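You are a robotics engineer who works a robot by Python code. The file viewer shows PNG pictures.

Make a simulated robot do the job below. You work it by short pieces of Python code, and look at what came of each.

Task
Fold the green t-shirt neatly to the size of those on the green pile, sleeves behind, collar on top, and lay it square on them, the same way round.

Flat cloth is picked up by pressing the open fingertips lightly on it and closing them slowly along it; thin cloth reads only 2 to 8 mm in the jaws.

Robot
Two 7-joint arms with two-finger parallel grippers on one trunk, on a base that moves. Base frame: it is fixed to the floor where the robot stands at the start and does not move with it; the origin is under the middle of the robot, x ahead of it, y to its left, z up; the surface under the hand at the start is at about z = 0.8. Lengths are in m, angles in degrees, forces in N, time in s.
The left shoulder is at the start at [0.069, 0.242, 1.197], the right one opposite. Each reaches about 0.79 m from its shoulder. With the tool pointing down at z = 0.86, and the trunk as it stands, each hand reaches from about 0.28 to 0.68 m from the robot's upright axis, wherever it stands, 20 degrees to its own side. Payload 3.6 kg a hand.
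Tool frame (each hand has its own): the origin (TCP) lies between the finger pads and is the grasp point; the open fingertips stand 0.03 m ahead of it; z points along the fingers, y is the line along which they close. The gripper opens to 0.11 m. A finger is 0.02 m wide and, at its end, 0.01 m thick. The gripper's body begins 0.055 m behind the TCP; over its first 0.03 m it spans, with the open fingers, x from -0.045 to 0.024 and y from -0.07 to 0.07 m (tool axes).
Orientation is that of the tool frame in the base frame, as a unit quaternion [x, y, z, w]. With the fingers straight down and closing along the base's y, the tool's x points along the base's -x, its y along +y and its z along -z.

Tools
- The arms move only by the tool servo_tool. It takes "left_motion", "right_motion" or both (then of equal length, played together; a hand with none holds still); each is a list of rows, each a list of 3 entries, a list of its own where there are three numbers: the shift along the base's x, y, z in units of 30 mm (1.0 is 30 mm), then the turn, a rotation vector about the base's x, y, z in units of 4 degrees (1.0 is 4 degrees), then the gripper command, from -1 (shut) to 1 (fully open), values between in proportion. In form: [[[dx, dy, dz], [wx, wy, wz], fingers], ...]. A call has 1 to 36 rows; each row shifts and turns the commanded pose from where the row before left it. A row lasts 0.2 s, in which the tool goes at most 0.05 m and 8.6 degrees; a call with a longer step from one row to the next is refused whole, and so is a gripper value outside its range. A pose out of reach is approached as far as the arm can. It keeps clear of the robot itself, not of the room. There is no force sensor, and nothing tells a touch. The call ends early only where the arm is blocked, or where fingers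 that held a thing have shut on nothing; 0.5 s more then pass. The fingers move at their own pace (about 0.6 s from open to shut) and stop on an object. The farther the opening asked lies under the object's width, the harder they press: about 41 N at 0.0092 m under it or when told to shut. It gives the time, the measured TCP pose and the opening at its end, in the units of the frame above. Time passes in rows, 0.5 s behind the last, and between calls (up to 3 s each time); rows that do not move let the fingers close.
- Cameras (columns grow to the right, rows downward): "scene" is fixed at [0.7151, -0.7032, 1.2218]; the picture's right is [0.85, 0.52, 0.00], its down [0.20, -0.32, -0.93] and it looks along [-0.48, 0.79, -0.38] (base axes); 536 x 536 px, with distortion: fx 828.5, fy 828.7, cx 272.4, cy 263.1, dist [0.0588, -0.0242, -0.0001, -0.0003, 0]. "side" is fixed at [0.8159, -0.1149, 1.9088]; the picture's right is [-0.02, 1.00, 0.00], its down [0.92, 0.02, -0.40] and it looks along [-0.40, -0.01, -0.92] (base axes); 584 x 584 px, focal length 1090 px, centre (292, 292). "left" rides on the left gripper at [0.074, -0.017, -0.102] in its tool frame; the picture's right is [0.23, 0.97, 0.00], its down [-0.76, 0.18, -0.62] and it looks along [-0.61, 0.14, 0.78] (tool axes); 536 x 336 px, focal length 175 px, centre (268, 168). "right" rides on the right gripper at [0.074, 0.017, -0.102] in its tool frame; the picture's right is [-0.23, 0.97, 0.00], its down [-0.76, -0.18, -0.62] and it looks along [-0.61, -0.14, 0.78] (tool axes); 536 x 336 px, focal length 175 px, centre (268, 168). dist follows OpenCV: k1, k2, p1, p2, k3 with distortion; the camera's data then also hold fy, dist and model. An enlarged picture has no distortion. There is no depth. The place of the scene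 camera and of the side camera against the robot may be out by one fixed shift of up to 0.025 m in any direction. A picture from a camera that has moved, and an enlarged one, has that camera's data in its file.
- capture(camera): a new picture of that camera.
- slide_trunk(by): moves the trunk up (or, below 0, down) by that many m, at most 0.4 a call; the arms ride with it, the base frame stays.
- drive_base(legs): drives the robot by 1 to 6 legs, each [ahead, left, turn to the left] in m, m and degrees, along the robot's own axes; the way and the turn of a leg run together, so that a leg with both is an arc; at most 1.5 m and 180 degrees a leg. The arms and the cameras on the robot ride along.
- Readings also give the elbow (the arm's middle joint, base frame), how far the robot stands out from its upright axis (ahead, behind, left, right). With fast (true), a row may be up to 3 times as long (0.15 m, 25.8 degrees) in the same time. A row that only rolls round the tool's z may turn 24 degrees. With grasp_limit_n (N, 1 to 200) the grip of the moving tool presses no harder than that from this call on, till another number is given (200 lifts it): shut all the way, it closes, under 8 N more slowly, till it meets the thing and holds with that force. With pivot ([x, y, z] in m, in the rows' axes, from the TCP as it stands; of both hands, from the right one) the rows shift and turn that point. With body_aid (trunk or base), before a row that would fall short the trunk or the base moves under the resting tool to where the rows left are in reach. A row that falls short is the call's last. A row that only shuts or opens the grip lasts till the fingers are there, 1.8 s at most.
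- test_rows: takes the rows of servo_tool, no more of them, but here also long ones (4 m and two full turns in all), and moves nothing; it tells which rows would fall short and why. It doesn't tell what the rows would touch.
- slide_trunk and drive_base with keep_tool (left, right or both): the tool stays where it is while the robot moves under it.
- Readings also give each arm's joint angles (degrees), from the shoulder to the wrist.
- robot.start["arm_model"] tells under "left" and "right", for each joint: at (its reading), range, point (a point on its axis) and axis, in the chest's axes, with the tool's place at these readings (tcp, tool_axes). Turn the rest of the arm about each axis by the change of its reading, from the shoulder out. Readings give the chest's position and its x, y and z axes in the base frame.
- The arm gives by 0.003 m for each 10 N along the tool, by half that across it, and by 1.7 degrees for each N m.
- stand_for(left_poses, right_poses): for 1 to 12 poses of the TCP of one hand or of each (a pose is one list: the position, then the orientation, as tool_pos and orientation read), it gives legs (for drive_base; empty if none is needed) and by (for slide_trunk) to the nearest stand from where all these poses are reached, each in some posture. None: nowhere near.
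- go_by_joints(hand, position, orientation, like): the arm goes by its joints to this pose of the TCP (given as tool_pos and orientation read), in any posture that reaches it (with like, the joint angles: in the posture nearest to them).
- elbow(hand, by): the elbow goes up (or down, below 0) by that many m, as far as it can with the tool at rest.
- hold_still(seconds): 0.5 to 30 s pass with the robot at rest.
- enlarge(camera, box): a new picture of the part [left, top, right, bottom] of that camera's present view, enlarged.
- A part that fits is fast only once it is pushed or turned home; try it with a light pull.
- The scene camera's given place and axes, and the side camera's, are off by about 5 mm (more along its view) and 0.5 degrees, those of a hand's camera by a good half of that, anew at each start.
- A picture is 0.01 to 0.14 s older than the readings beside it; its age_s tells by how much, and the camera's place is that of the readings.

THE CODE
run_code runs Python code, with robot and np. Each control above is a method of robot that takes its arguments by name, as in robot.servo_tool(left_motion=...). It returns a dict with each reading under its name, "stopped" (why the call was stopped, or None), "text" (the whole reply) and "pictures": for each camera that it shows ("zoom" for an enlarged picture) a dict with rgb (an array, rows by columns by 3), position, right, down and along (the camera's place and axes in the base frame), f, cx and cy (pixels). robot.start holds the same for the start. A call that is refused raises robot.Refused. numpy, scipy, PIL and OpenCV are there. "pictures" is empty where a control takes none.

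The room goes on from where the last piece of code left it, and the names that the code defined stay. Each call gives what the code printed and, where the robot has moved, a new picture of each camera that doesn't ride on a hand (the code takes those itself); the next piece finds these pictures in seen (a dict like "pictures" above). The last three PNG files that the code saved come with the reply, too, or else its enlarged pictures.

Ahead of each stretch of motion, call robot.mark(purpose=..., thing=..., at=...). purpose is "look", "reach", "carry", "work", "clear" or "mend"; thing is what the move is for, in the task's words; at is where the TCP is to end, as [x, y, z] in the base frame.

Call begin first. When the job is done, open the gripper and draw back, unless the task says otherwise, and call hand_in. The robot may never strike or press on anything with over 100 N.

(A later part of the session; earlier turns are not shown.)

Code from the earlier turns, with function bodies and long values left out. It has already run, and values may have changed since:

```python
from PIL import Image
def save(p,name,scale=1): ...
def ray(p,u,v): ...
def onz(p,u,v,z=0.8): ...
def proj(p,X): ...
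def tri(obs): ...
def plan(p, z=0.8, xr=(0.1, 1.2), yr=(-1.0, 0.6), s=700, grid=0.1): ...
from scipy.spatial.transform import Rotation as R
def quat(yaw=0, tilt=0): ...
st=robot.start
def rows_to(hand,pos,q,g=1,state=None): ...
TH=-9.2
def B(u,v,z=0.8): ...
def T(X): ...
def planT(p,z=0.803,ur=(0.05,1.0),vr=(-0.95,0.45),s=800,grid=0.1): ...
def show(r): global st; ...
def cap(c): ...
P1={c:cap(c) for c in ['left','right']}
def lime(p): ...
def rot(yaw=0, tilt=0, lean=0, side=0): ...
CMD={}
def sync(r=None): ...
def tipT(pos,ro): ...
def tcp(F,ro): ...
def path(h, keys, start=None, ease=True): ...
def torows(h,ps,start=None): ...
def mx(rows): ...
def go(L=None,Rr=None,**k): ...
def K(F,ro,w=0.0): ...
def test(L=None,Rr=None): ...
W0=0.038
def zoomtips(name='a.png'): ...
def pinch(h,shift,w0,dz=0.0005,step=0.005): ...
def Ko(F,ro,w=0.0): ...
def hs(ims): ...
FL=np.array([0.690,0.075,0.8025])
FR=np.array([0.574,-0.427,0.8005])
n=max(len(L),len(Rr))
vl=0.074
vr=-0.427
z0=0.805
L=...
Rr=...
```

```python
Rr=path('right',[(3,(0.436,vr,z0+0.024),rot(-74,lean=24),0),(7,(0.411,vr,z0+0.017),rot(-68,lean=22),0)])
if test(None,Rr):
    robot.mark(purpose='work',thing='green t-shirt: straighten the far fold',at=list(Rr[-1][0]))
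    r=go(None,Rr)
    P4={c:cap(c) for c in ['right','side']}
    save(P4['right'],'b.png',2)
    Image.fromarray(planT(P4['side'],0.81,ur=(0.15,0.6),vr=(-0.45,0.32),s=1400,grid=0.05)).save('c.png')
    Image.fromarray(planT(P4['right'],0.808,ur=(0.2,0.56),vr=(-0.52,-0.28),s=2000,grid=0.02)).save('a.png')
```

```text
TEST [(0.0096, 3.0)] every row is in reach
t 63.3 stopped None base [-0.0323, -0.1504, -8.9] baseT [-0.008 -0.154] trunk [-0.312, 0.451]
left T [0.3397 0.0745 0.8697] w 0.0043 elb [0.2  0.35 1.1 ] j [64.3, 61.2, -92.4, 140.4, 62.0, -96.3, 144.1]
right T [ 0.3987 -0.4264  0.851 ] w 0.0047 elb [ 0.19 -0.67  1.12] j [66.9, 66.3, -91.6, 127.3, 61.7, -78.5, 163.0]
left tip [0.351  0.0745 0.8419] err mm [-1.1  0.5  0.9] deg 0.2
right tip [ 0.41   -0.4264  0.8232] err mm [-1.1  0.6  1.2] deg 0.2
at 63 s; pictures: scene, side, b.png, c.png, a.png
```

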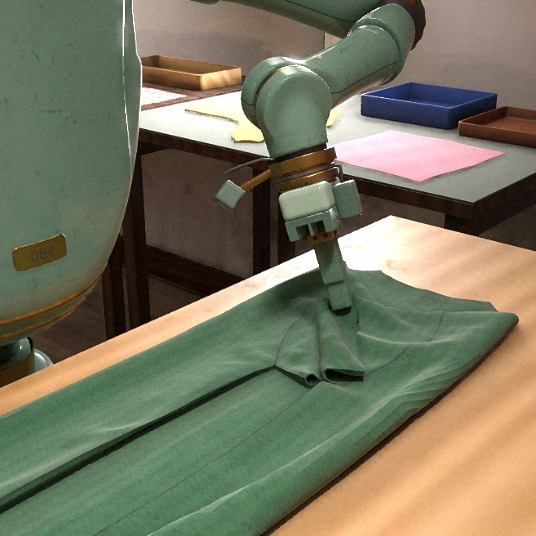

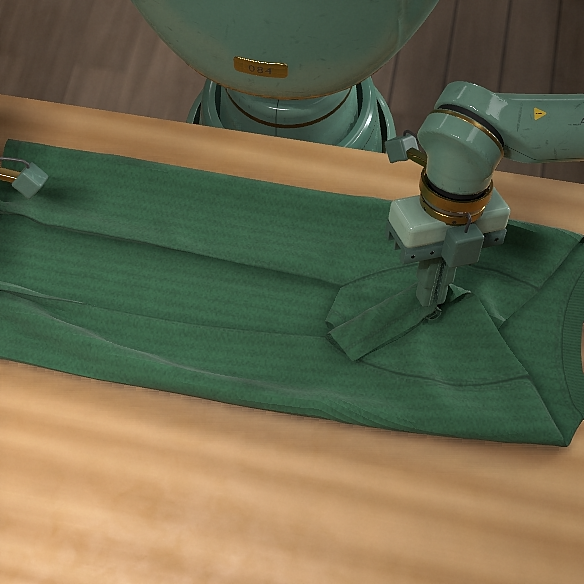

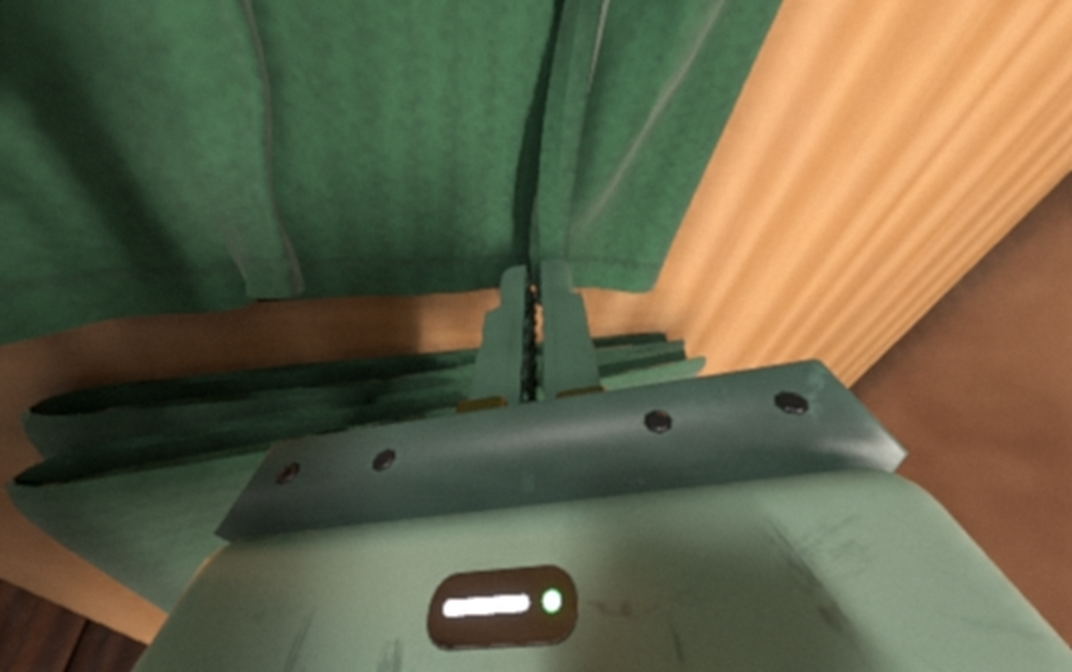

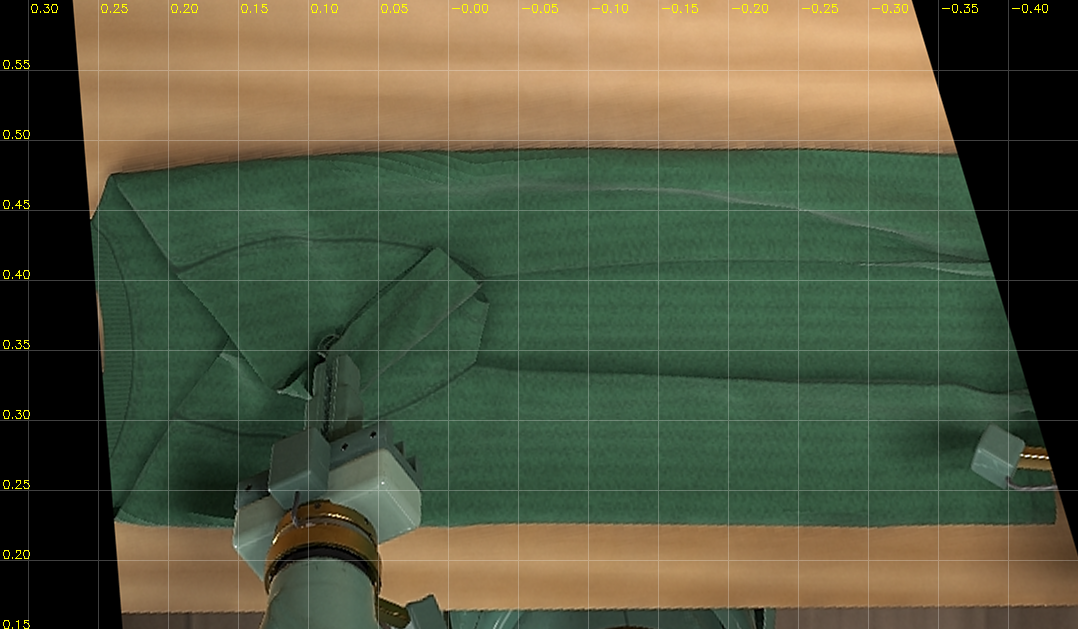

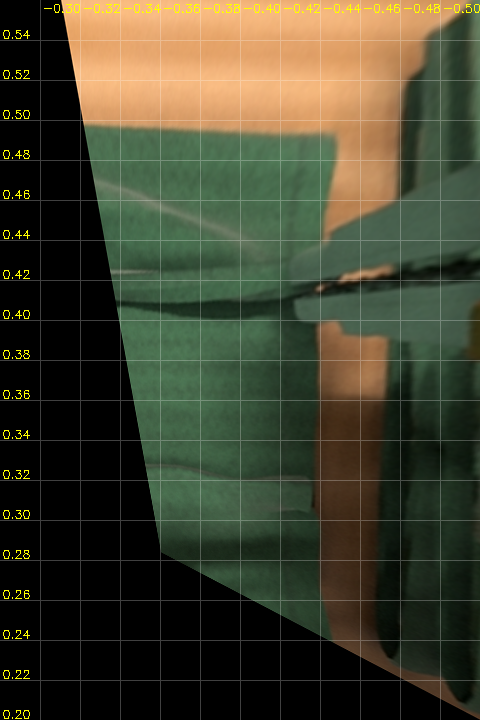

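```python
Rr=path('right',[(2,(0.408,vr,0.821),rot(-68,lean=22),0.022),(5,(0.395,vr,0.842),rot(-68,lean=15),0.025),(8,(0.40,vr+0.01,0.862),rot(-68,lean=5),0.025)],ease=False)
L=path('left',[(2,(0.349,vl,0.836),rot(30,0,21),0.03),(5,(0.352,vl,0.856),rot(33,0,15),0.045),(8,(0.385,vl-0.005,0.868),rot(38,0,8),0.06)],ease=False)
if test(L,Rr):
    robot.mark(purpose='clear',thing='green t-shirt: far side',at=list(L[-1][0]))
    r=go(L,Rr)
    P4={c:cap(c) for c in ['left','right','side']}
    Image.fromarray(np.vstack([P4['left']['rgb'],P4['right']['rgb']])).resize((804,1008),Image.LANCZOS).save('a.png')
    z=robot.enlarge(camera='scene',box=[200,240,530,536])['pictures']['zoom']; save(z,'b.png',1.8)
    Image.fromarray(planT(P4['side'],0.82,ur=(0.15,0.6),vr=(-0.45,0.32),s=1400,grid=0.05)).save('c.png')
```

```text
TEST [(0.017, 2.9), (0.0101, 3.3)] every row is in reach
t 66.2 stopped None base [-0.0323, -0.1504, -8.9] baseT [-0.008 -0.154] trunk [-0.312, 0.451]
left T [0.3805 0.0688 0.8982] w 0.0601 elb [0.24 0.33 1.12] j [76.7, 55.8, -89.0, 128.2, 92.9, -98.8, 142.0]
right T [ 0.3962 -0.4167  0.8926] w 0.0248 elb [ 0.22 -0.65  1.14] j [78.0, 62.1, -89.6, 122.7, 96.1, -93.8, 159.2]
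left tip [0.3847 0.0689 0.8685] err mm [-0.3 -0.2  0.5] deg 0.2
right tip [ 0.3989 -0.4168  0.8627] err mm [-1.2  0.3  0.7] deg 0.3
at 66 s; pictures: scene, side, a.png, b.png, c.png
```

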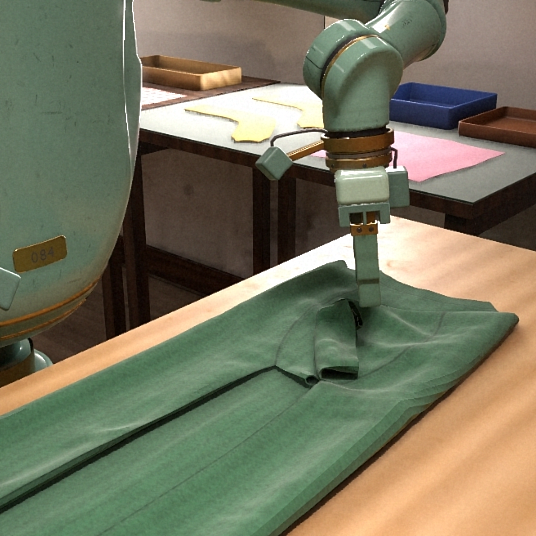

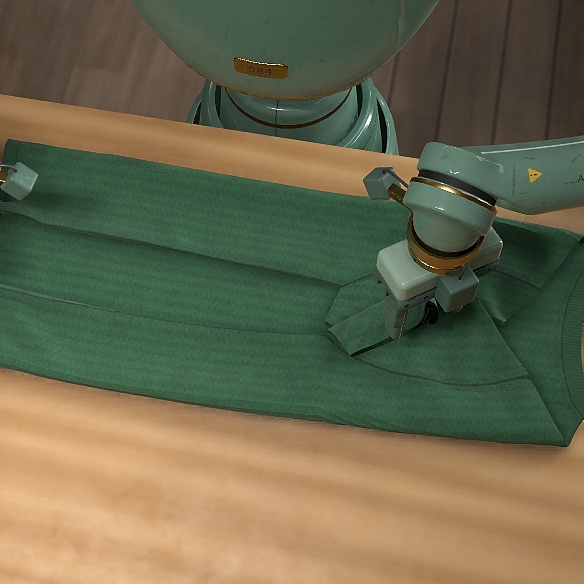

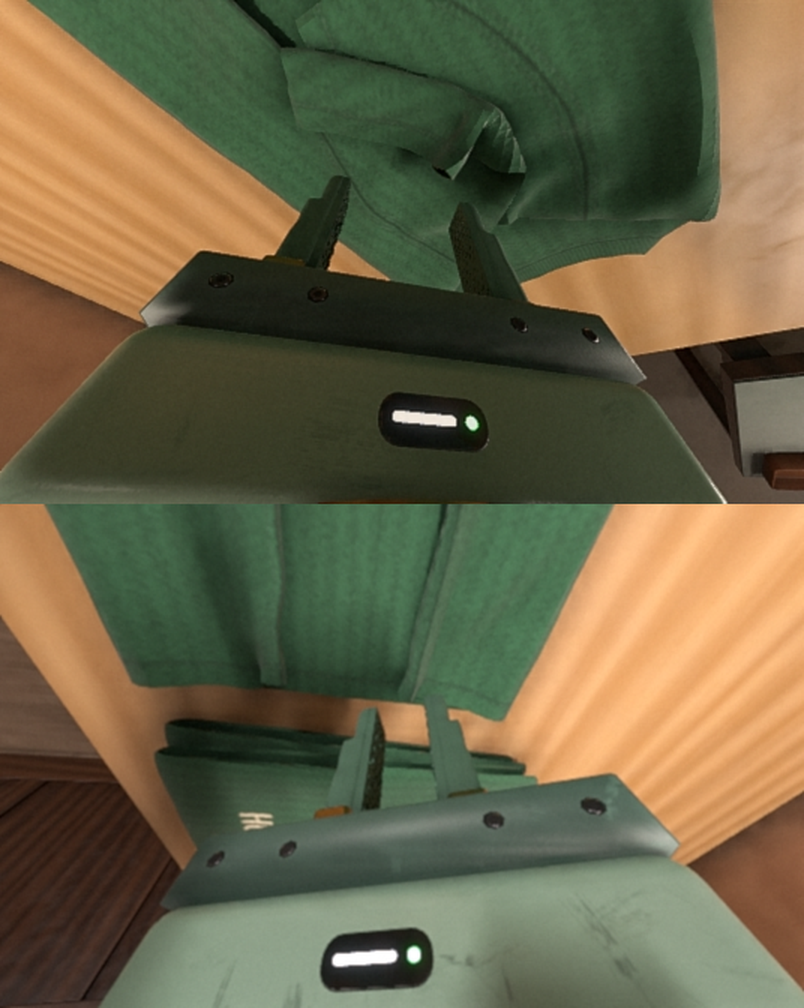

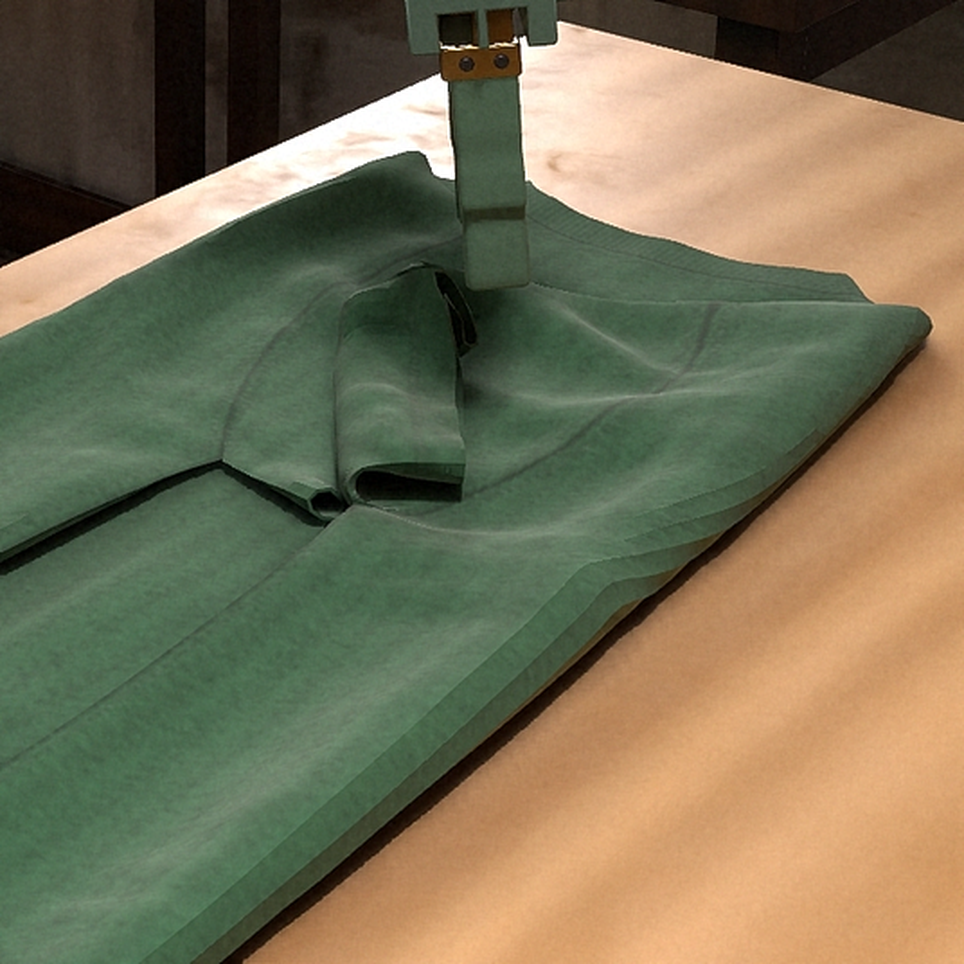

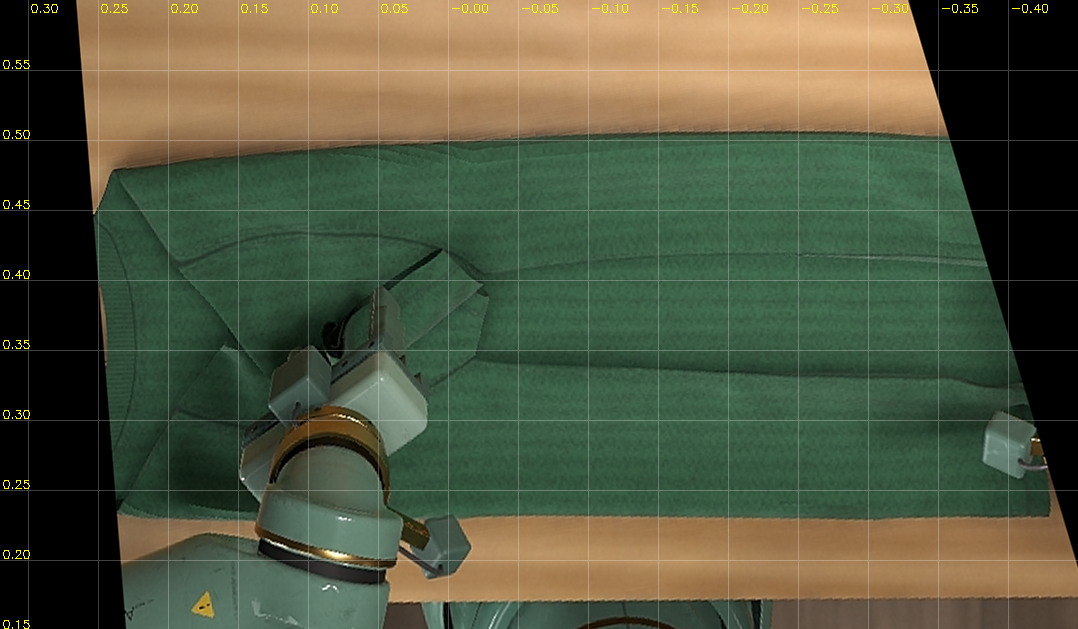

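```python
r=robot.capture(camera='left'); print(r['text'])
print({h:(tipT(*CMD[h][:2]).round(4),CMD[h][2]) for h in CMD})
Zc=robot.enlarge(camera='scene',box=[280,270,420,410])['pictures']['zoom']; save(Zc,'a.png',1.6)
Zs=robot.enlarge(camera='side',box=[310,270,470,400])['pictures']['zoom']; save(Zs,'b.png',1.5)
Zr=robot.enlarge(camera='right',box=[200,30,380,160])['pictures']['zoom']; save(Zr,'c.png',1.8)
```

```text
taken
{'left': (array([0.385, 0.069, 0.868]), np.float64(0.06)), 'right': (array([ 0.4  , -0.417,  0.862]), np.float64(0.025))}
at 66 s; pictures: a.png, b.png, c.png
```

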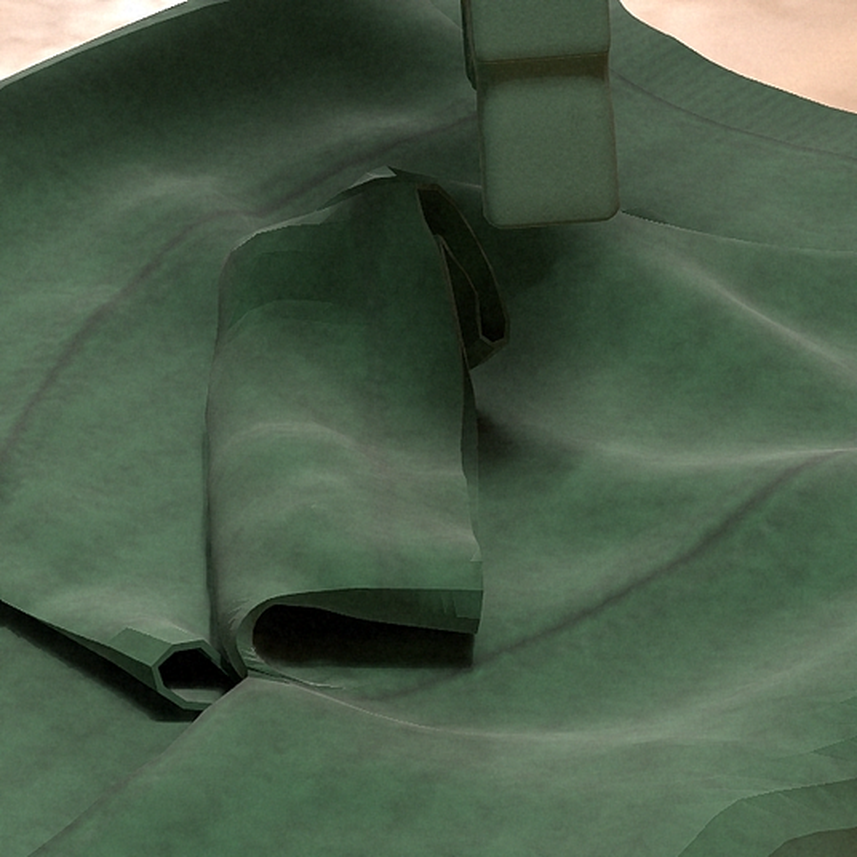

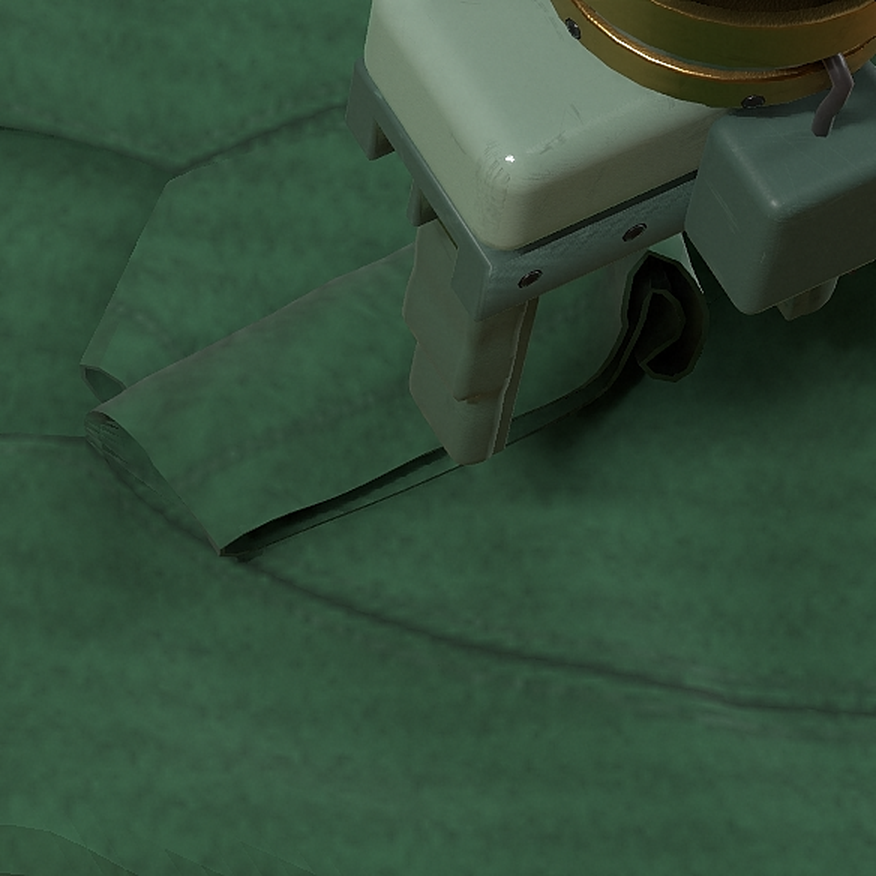

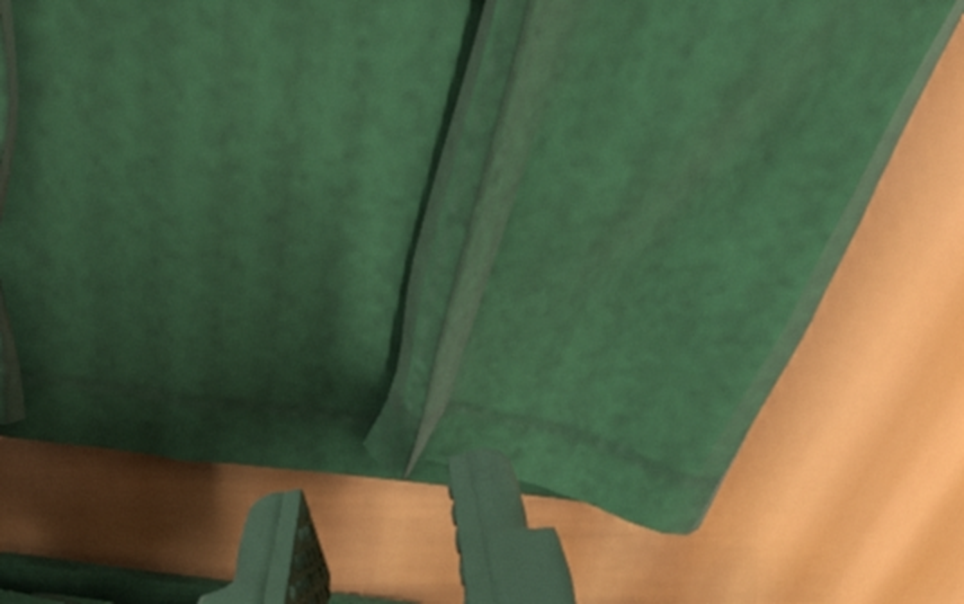

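```python
for n,a,b in [('low',(478,630),(222,553)),('armpit',(247,678),(90,442)),('topcorner',(492,352),(672,378)),('peak',(420,180),(648,252)),('near armpit',(0,600),(172,178))]:
    X,e=tri([(Zc,a[0]/1.6,a[1]/1.6),(Zs,b[0]/1.5,b[1]/1.5)]); print(n,T(X).round(4),e)
for n,(u,v),z in [('rolltip',(408,475),0.818),('rollbase',(368,440),0.807),('roll mid',(490,200),0.815),('foldcorner',(695,530),0.808),('hem',(200,462),0.803)]:
    print(n,T(onz(Zr,u/1.8,v/1.8,z)).round(4))
```

```text
low [0.4247 0.0054 0.824 ] [array([-1.9, -1. ]), array([0.1, 1.7])]
armpit [ 0.4036 -0.0243  0.8198] [array([3.6, 1.6]), array([-1. , -3.3])]
topcorner [0.3721 0.0856 0.8248] [array([1.1, 0.4]), array([-0.5, -1.2])]
peak [0.3618 0.0757 0.8583] [array([-0.7, -0.4]), array([-0.1,  0.7])]
near armpit [ 0.3438 -0.017   0.8101] [array([-6.6, -3.3]), array([1.4, 6.1])]
rolltip [ 0.4121 -0.4315  0.818 ]
rollbase [ 0.4028 -0.4287  0.807 ]
roll mid [ 0.4185 -0.3714  0.815 ]
foldcorner [ 0.497  -0.4447  0.808 ]
hem [ 0.3621 -0.4411  0.803 ]
at 66 s; pictures: none, as the robot has not moved
```

```python
nn=np.array([-0.82,-0.57,0]); c0=np.array([0.404,0.065,0.8145])
L=path('left',[(4,c0+[0,0.001,0.036],rot(35,2),0.06),(9,c0,rot(35,-6),0.06)])
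L+=path('left',[(9,c0+0.108*nn+[0,0,0.0],rot(35,-4),0.06),(14,c0+0.125*nn+[0,0.0,0.05],rot(30,-4),0.06)],start=L[-1])
c1=np.array([0.442,-0.392,0.8095])
Rr=path('right',[(6,c1+[-0.008,-0.006,0.026],rot(-24),0.055),(9,c1,rot(-3),0.06)],ease=False)
Rr+=path('right',[(9,c1+[-0.075,0,-0.001],rot(-3),0.06),(14,c1+[-0.095,0.01,0.055],rot(-3),0.06)],start=Rr[-1])
if test(L,Rr):
    robot.mark(purpose='work',thing='green t-shirt: smooth the far cuff and seam',at=list(L[-1][0]))
    r=go(L,Rr)
    P4={c:cap(c) for c in ['left','right','side']}
    Image.fromarray(np.vstack([P4['left']['rgb'],P4['right']['rgb']])).resize((804,1008),Image.LANCZOS).save('a.png')
    z=robot.enlarge(camera='scene',box=[200,240,530,536])['pictures']['zoom']; save(z,'b.png',1.8)
    Image.fromarray(planT(P4['side'],0.81,ur=(0.15,0.6),vr=(-0.45,0.32),s=1400,grid=0.05)).save('c.png')
```

```text
TEST [(0.0172, 2.5), (0.0143, 7.4)] every row is in reach
t 71.2 stopped None base [-0.0323, -0.1504, -8.9] baseT [-0.008 -0.154] trunk [-0.312, 0.451]
left T [ 0.3028 -0.0049  0.8943] w 0.0601 elb [0.29 0.29 1.11] j [77.9, 44.1, -94.1, 133.2, 102.4, -102.6, 151.9]
right T [ 0.346  -0.3815  0.8951] w 0.0608 elb [ 0.23 -0.64  1.13] j [77.1, 59.3, -90.5, 130.1, 100.3, -99.6, 105.9]
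left tip [ 0.3011 -0.0058  0.8644] err mm [-0.5  0.3 -0.1] deg 0.3
right tip [ 0.3462 -0.3814  0.8651] err mm [-1.   0.5  0.6] deg 0.4
at 71 s; pictures: scene, side, a.png, b.png, c.png
```

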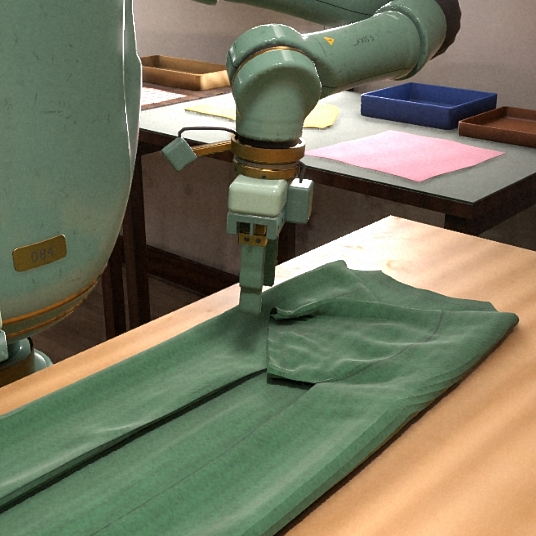

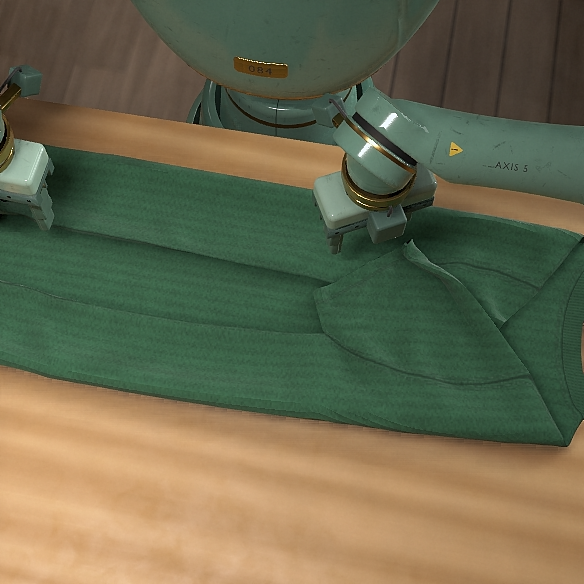

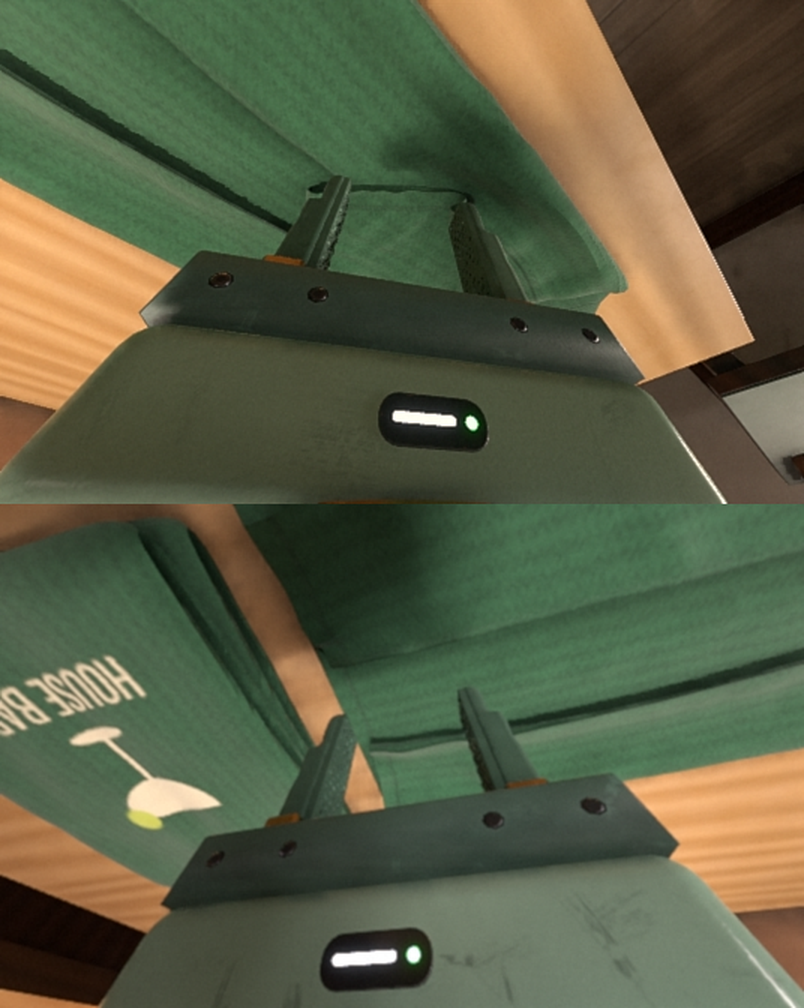

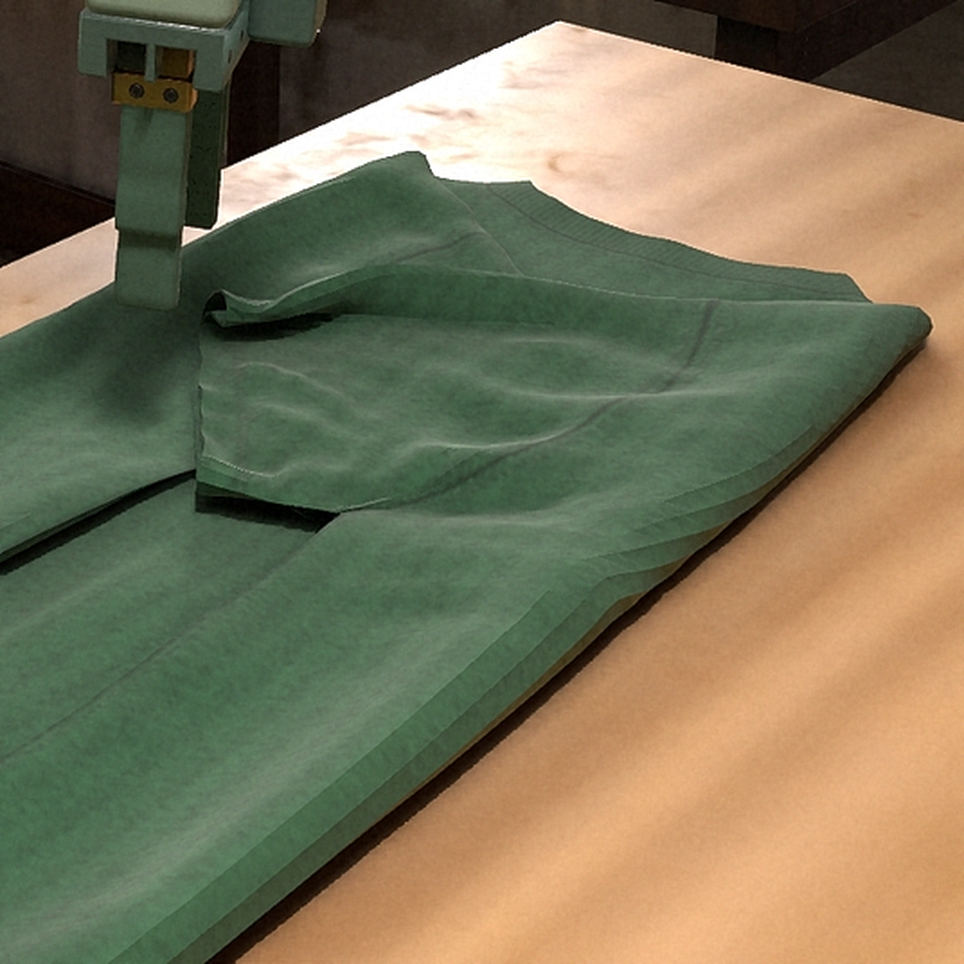

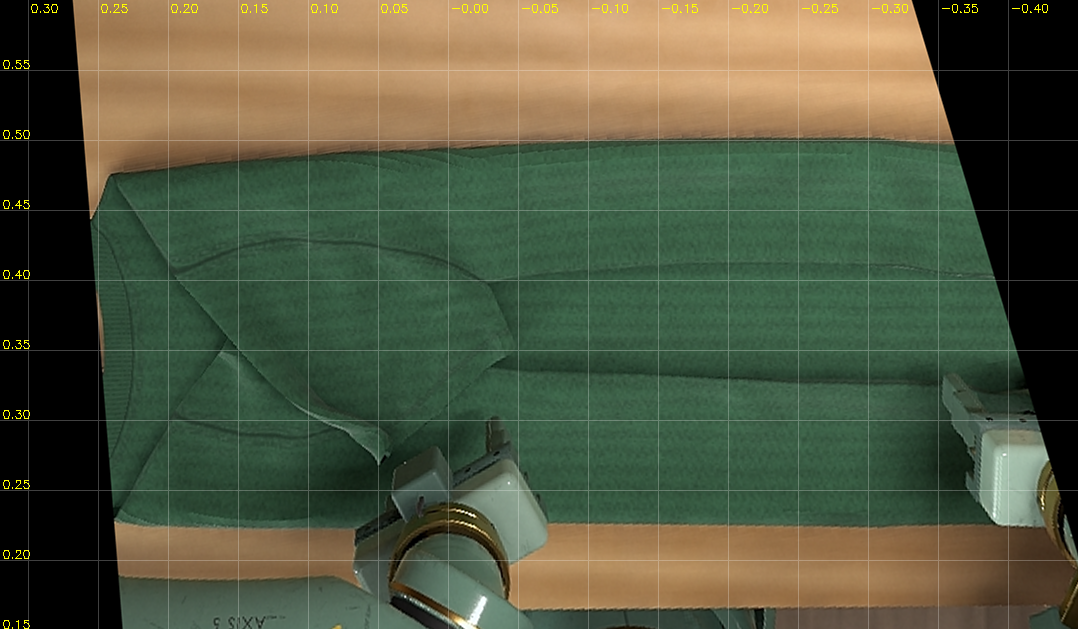

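```python
for n,(u,v),z in [('base1',(205,0),0),('base2',(310,180),0),('leg',(385,155),0)]: print(n,T(onz(P1['right'],u/2,v/2,z)).round(3))
def basepose(r=None):
    r=r or st; b=r['robot x, y, heading']; t=T([b[0],b[1],0]); return np.array([t[0],t[1],b[2]-TH])
def emu(ps,bp):
    c=basepose(); Rz=R.from_euler('z',c[2]-bp[2],degrees=True)
    return [(B(c[0],c[1],0)+Rz.apply(p-B(bp[0],bp[1],0)),Rz*ro,w) for p,ro,w in ps]
print(basepose())
uL,uR=0.452,0.242
def both(seq,bp,pre=None):
    L=emu([K((uL,v,z),rot(0,side=s)) for v,z,s in seq],bp); Rr=emu([K((uR,v,z),rot(0,side=s)) for v,z,s in seq],bp)
    return test(L,Rr)
for bp in [(-0.10,0.11,-30),(-0.12,0.11,-30),(-0.10,0.14,-40)]:
    print(bp,end=' '); both([(0.225,0.86,0),(0.225,0.80,0),(0.12,0.92,0),(0.0,1.04,0),(-0.10,1.12,0),(-0.13,1.09,0)],bp)
for bp in [(-0.10,-0.30,-30),(-0.10,-0.28,-40)]:
    print(bp,end=' '); both([(-0.13,1.09,0),(-0.25,0.97,10),(-0.33,0.89,25),(-0.39,0.83,35),(-0.45,0.82,0),(-0.41,0.80,0)],bp)
```

```text
base1 [-0.226 -1.268  0.   ]
base2 [ 0.222 -1.279  0.   ]
leg [ 0.211 -0.996  0.   ]
[-0.00783837 -0.15362946  0.3       ]
(-0.1, 0.11, -30) TEST [(0.2533, 4.0), (0.5139, 33.3)] right hand would fall short: row 1, 2, 3 (row 1: joint 2 at its end (1 is at the shoulder); short by 0.076 m and 5.0 degrees; another posture of the arm reaches the last pose; with body_aid the robot looks for a place from which the rows are in reach)
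(-0.12, 0.11, -30) TEST [(0.27, 4.0), (0.5201, 33.3)] right hand would fall short: row 1, 2, 3 (row 1: joint 2 at its end (1 is at the shoulder); short by 0.083 m and 5.0 degrees; another posture of the arm reaches the last pose; with body_aid the robot looks for a place from which the rows are in reach)
(-0.1, 0.14, -40) TEST [(0.2789, 11.0), (0.5356, 43.3)] right hand would fall short: row 1, 2, 3, 4 (row 1: the arm would meet the robot's body; short by 0.303 m and 25.0 degrees; another posture of the arm reaches the last pose; with body_aid the robot looks for a place from which the rows are in reach)
(-0.1, -0.3, -30) TEST [(0.3659, 35.0), (0.6099, 35.0)] right hand would fall short: row 1, 2, 3 (row 1: the arm would meet the robot's body; short by 0.389 m and 21.0 degrees; the last pose is in reach with the trunk moved by -0.2 m; with body_aid the robot looks for a place from which the rows are in reach)
(-0.1, -0.28, -40) TEST [(0.3942, 35.0), (0.6367, 43.3)] right hand would fall short: row 1, 2, 3 (row 1: the arm would meet the robot's body; short by 0.441 m and 30.0 degrees; the last pose is in reach with the trunk moved by -0.25 m; with body_aid the robot looks for a place from which the rows are in reach)
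at 71 s; pictures: scene, side
```

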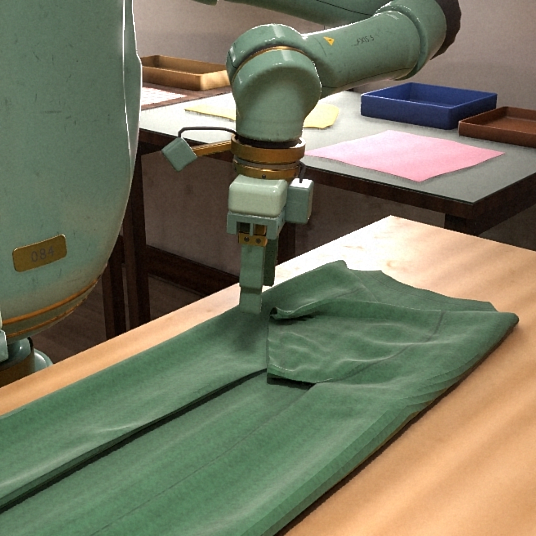

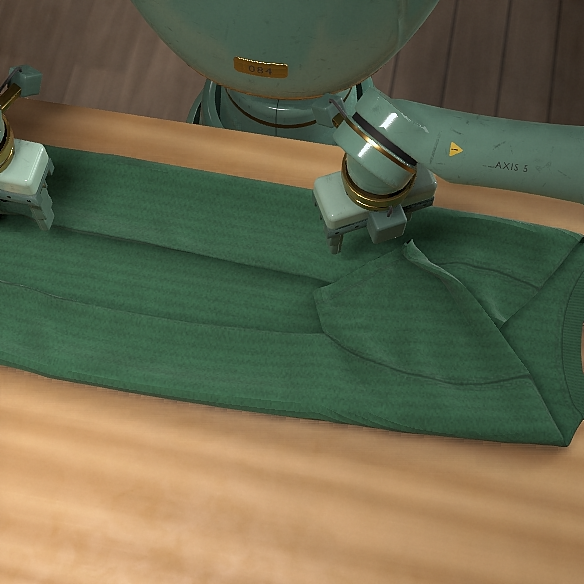

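```python
import re
def rel(x,y,z,yaw=0):
    c=basepose(); Rz=R.from_euler('z',c[2],degrees=True); p=np.array([c[0],c[1],0])+Rz.apply([x,y,z])
    return K(p,rot(c[2]+yaw))
def firstbad(h,ps):
    r=robot.test_rows(**{h+'_motion':torows(h,ps)}); t=r['text']
    if 'every row is in reach' in t: return None,''
    m=re.search(r'\(row (\d+): ([^;]*);',t); return int(m.group(1)),m.group(2)[:28]
for psi in [0,-15,-30]:
  for u0 in [-0.08,-0.12]:
    bp=(u0,0,psi); out=[]
    for z in [0.80,1.11]:
        vs=np.arange(-0.30,0.33,0.03)
        ps=[rel(0.42,-0.25,z,-psi)]+emu([K((uR,v,z),rot(0)) for v in vs],bp)
        i,why=firstbad('right',ps); a='R<=%.2f %s'%(vs[i-3] if i else 9,why)
        vs2=np.arange(0.20,-0.43,-0.03)
        ps=[rel(0.45,0.25,z,-psi)]+emu([K((uL,v,z),rot(0)) for v in vs2],bp)
        i,why=firstbad('left',ps); b='L>=%.2f %s'%(vs2[i-3] if i else 9,why)
        print(psi,u0,z,'|',a,'|',b)
```

```text
0 -0.08 0.8 | R<=0.03 the arm would meet the other | L>=-0.07 joint 2 at its end (1 is at 
0 -0.08 1.11 | R<=0.06 the arm would meet the other | L>=-0.10 joint 2 at its end (1 is at 
0 -0.12 0.8 | R<=0.06 the arm would meet the other | L>=-0.04 joint 2 at its end (1 is at 
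0 -0.12 1.11 | R<=0.06 the arm would meet the other | L>=-0.04 joint 2 at its end (1 is at 
-15 -0.08 0.8 | R<=-0.03 the arm would meet the other | L>=-0.19 joint 2 at its end (1 is at 
-15 -0.08 1.11 | R<=-0.03 the arm would meet the other | L>=-0.19 joint 2 at its end (1 is at 
-15 -0.12 0.8 | R<=-0.06 the arm would meet the other | L>=-0.13 the arm is stretched
-15 -0.12 1.11 | R<=-0.03 the arm would meet the other | L>=-0.16 the arm is stretched
-30 -0.08 0.8 | R<=-0.15 the arm would meet the other | L>=-0.28 the arm is stretched
-30 -0.08 1.11 | R<=-0.09 the arm would meet the other | L>=-0.28 the arm is stretched
-30 -0.12 0.8 | R<=-0.15 the arm would meet the other | L>=-0.22 the arm is stretched
-30 -0.12 1.11 | R<=-0.12 the arm would meet the other | L>=-0.25 the arm is stretched
at 71 s; pictures: scene, side
```

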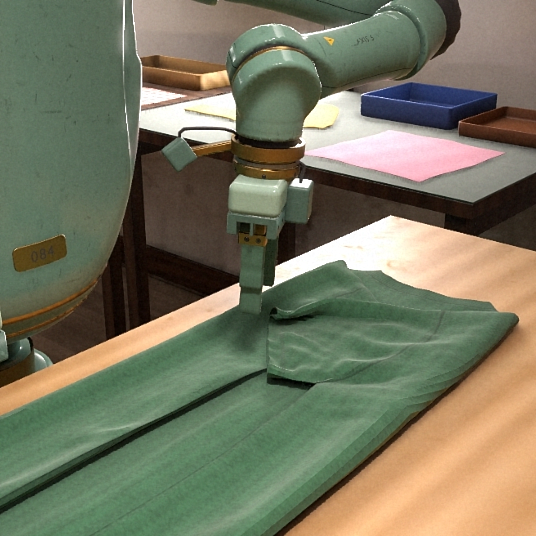

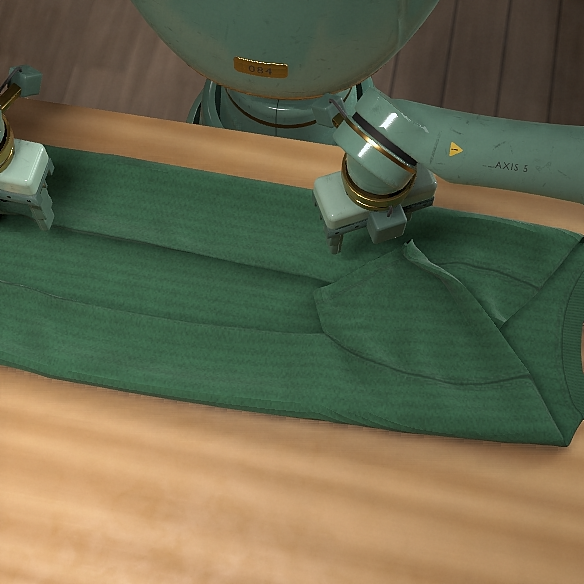

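```python
def bad2(L,Rr):
    r=robot.test_rows(left_motion=torows('left',L),right_motion=torows('right',Rr)); t=r['text']
    if 'every row is in reach' in t: return None,''
    ms=[(int(m.group(2)),m.group(1)+': '+m.group(3)[:34]) for m in re.finditer(r'(left|right) hand would fall short[^(]*\(row (\d+): ([^;]*);',t)]
    return min(ms) if ms else (0,t[:100])
for psi,v_mid in [(0,0.03),(-15,-0.06),(-30,-0.15),(-45,-0.24)]:
  for u0 in [-0.06,-0.10]:
    bp=(u0,0,psi)
    for z in [0.80,1.11]:
        res=[]
        for sg in [1,-1]:
            vs=v_mid+sg*np.arange(0,0.33,0.025)
            L=[rel(0.48,0.25,z,-psi)]+emu([K((uL,v,z),rot(0)) for v in vs],bp)
            Rr=[rel(0.42,-0.22,z,-psi)]+emu([K((uR,v,z),rot(0)) for v in vs],bp)
            i,why=bad2(L,Rr)
            res.append('%s %s'%('all' if i is None else ('none' if i<3 else '%.3f'%vs[i-3]),why))
        print(psi,u0,z,'| max',res[0],'| min',res[1])
```

```text
0 -0.06 0.8 | max 0.180 right: joint 2 at its end (1 is at the sh | min -0.095 left: joint 2 at its end (1 is at the sh
0 -0.06 1.11 | max 0.205 right: joint 2 at its end (1 is at the sh | min -0.120 left: joint 2 at its end (1 is at the sh
0 -0.1 0.8 | max 0.180 right: joint 2 at its end (1 is at the sh | min -0.070 left: joint 2 at its end (1 is at the sh
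0 -0.1 1.11 | max 0.180 right: joint 2 at its end (1 is at the sh | min -0.070 left: joint 2 at its end (1 is at the sh
-15 -0.06 0.8 | max 0.115 right: joint 2 at its end (1 is at the sh | min -0.210 left: joint 2 at its end (1 is at the sh
-15 -0.06 1.11 | max 0.115 right: joint 2 at its end (1 is at the sh | min -0.210 left: joint 2 at its end (1 is at the sh
-15 -0.1 0.8 | max 0.115 right: joint 2 at its end (1 is at the sh | min -0.160 left: joint 2 at its end (1 is at the sh
-15 -0.1 1.11 | max 0.115 right: joint 2 at its end (1 is at the sh | min -0.185 left: joint 2, 5 at its end (1 is at the
-30 -0.06 0.8 | max 0.050 right: joint 2 at its end (1 is at the sh | min -0.275 left: the arm is stretched
-30 -0.06 1.11 | max 0.050 right: joint 2 at its end (1 is at the sh | min -0.300 left: the arm is stretched
-30 -0.1 0.8 | max 0.025 right: joint 2 at its end (1 is at the sh | min -0.250 left: the arm is stretched
-30 -0.1 1.11 | max 0.025 right: joint 2 at its end (1 is at the sh | min -0.275 left: the arm is stretched
-45 -0.06 0.8 | max -0.040 right: joint 2 at its end (1 is at the sh | min -0.365 left: the arm is stretched
-45 -0.06 1.11 | max -0.040 right: joint 2 at its end (1 is at the sh | min -0.365 left: the arm is stretched
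-45 -0.1 0.8 | max -0.065 right: joint 2 at its end (1 is at the sh | min -0.340 left: the arm is stretched
-45 -0.1 1.11 | max -0.065 right: joint 2 at its end (1 is at the sh | min -0.340 left: the arm is stretched
at 71 s; pictures: scene, side
```

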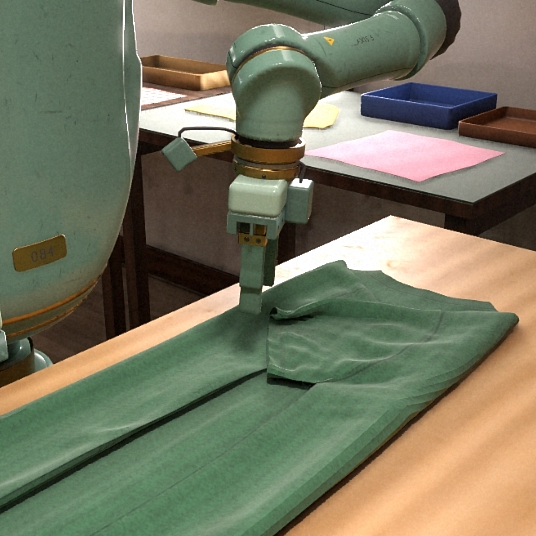

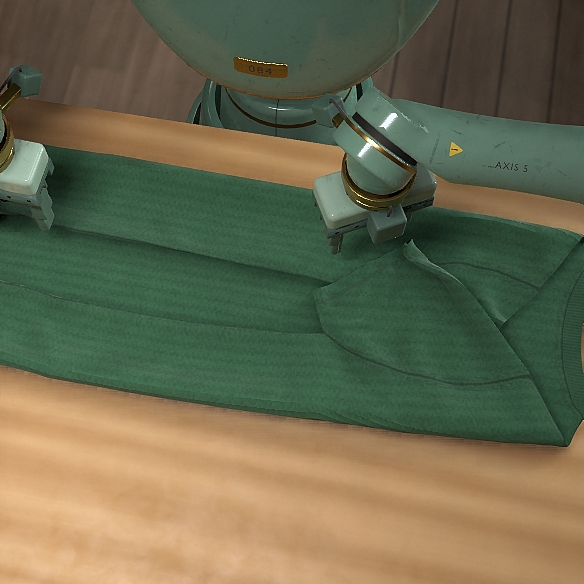

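```python
def leg_to(bp):
    c=basepose(); d=R.from_euler('z',-c[2],degrees=True).apply([bp[0]-c[0],bp[1]-c[1],0]); t=bp[2]-c[2]
    h=np.radians(t)/2; s=np.sin(h)/h if abs(h)>1e-6 else 1
    d=R.from_euler('z',-t/2,degrees=True).apply(d)/s
    return [float(d[0]),float(d[1]),float(t)]
bp1=(-0.06,0.135,-17)
lg=leg_to(bp1); print(lg)
robot.mark(purpose='reach',thing='green t-shirt: shoulders',at=list(B(0.28,0.185,0.894)))
r=robot.drive_base(legs=[lg]); show(r); sync(); print(basepose())
P6={c:cap(c) for c in ['left','right','side']}
Image.fromarray(np.vstack([P6['left']['rgb'],P6['right']['rgb']])).resize((804,1008),Image.LANCZOS).save('a.png')
Zc=robot.enlarge(camera='scene',box=[240,260,400,420])['pictures']['zoom']; save(Zc,'b.png',1.6)
Image.fromarray(hs([planT(P6['left'],0.808,ur=(0.18,0.52),vr=(0.0,0.32),s=1800,grid=0.02),planT(P6['side'],0.81,ur=(0.18,0.52),vr=(0.0,0.32),s=1800,grid=0.02)])).save('c.png')
```

```text
[-0.09387957586839178, 0.2790537633790583, -17.299999999999997]
t 73.7 stopped None base [-0.0391, 0.1478, -26.4] baseT [-0.062  0.14 ] trunk [-0.312, 0.451]
left T [0.2804 0.185  0.8947] w 0.0601 elb [0.35 0.47 1.11] j [78.0, 44.0, -94.1, 133.2, 102.5, -102.6, 152.0]
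right T [ 0.2098 -0.1874  0.8954] w 0.0608 elb [ 0.02 -0.4   1.13] j [77.2, 59.3, -90.5, 130.2, 100.4, -99.7, 106.0]
[ -0.06222747   0.13964739 -17.2       ]
at 74 s; pictures: scene, side, a.png, b.png, c.png
```

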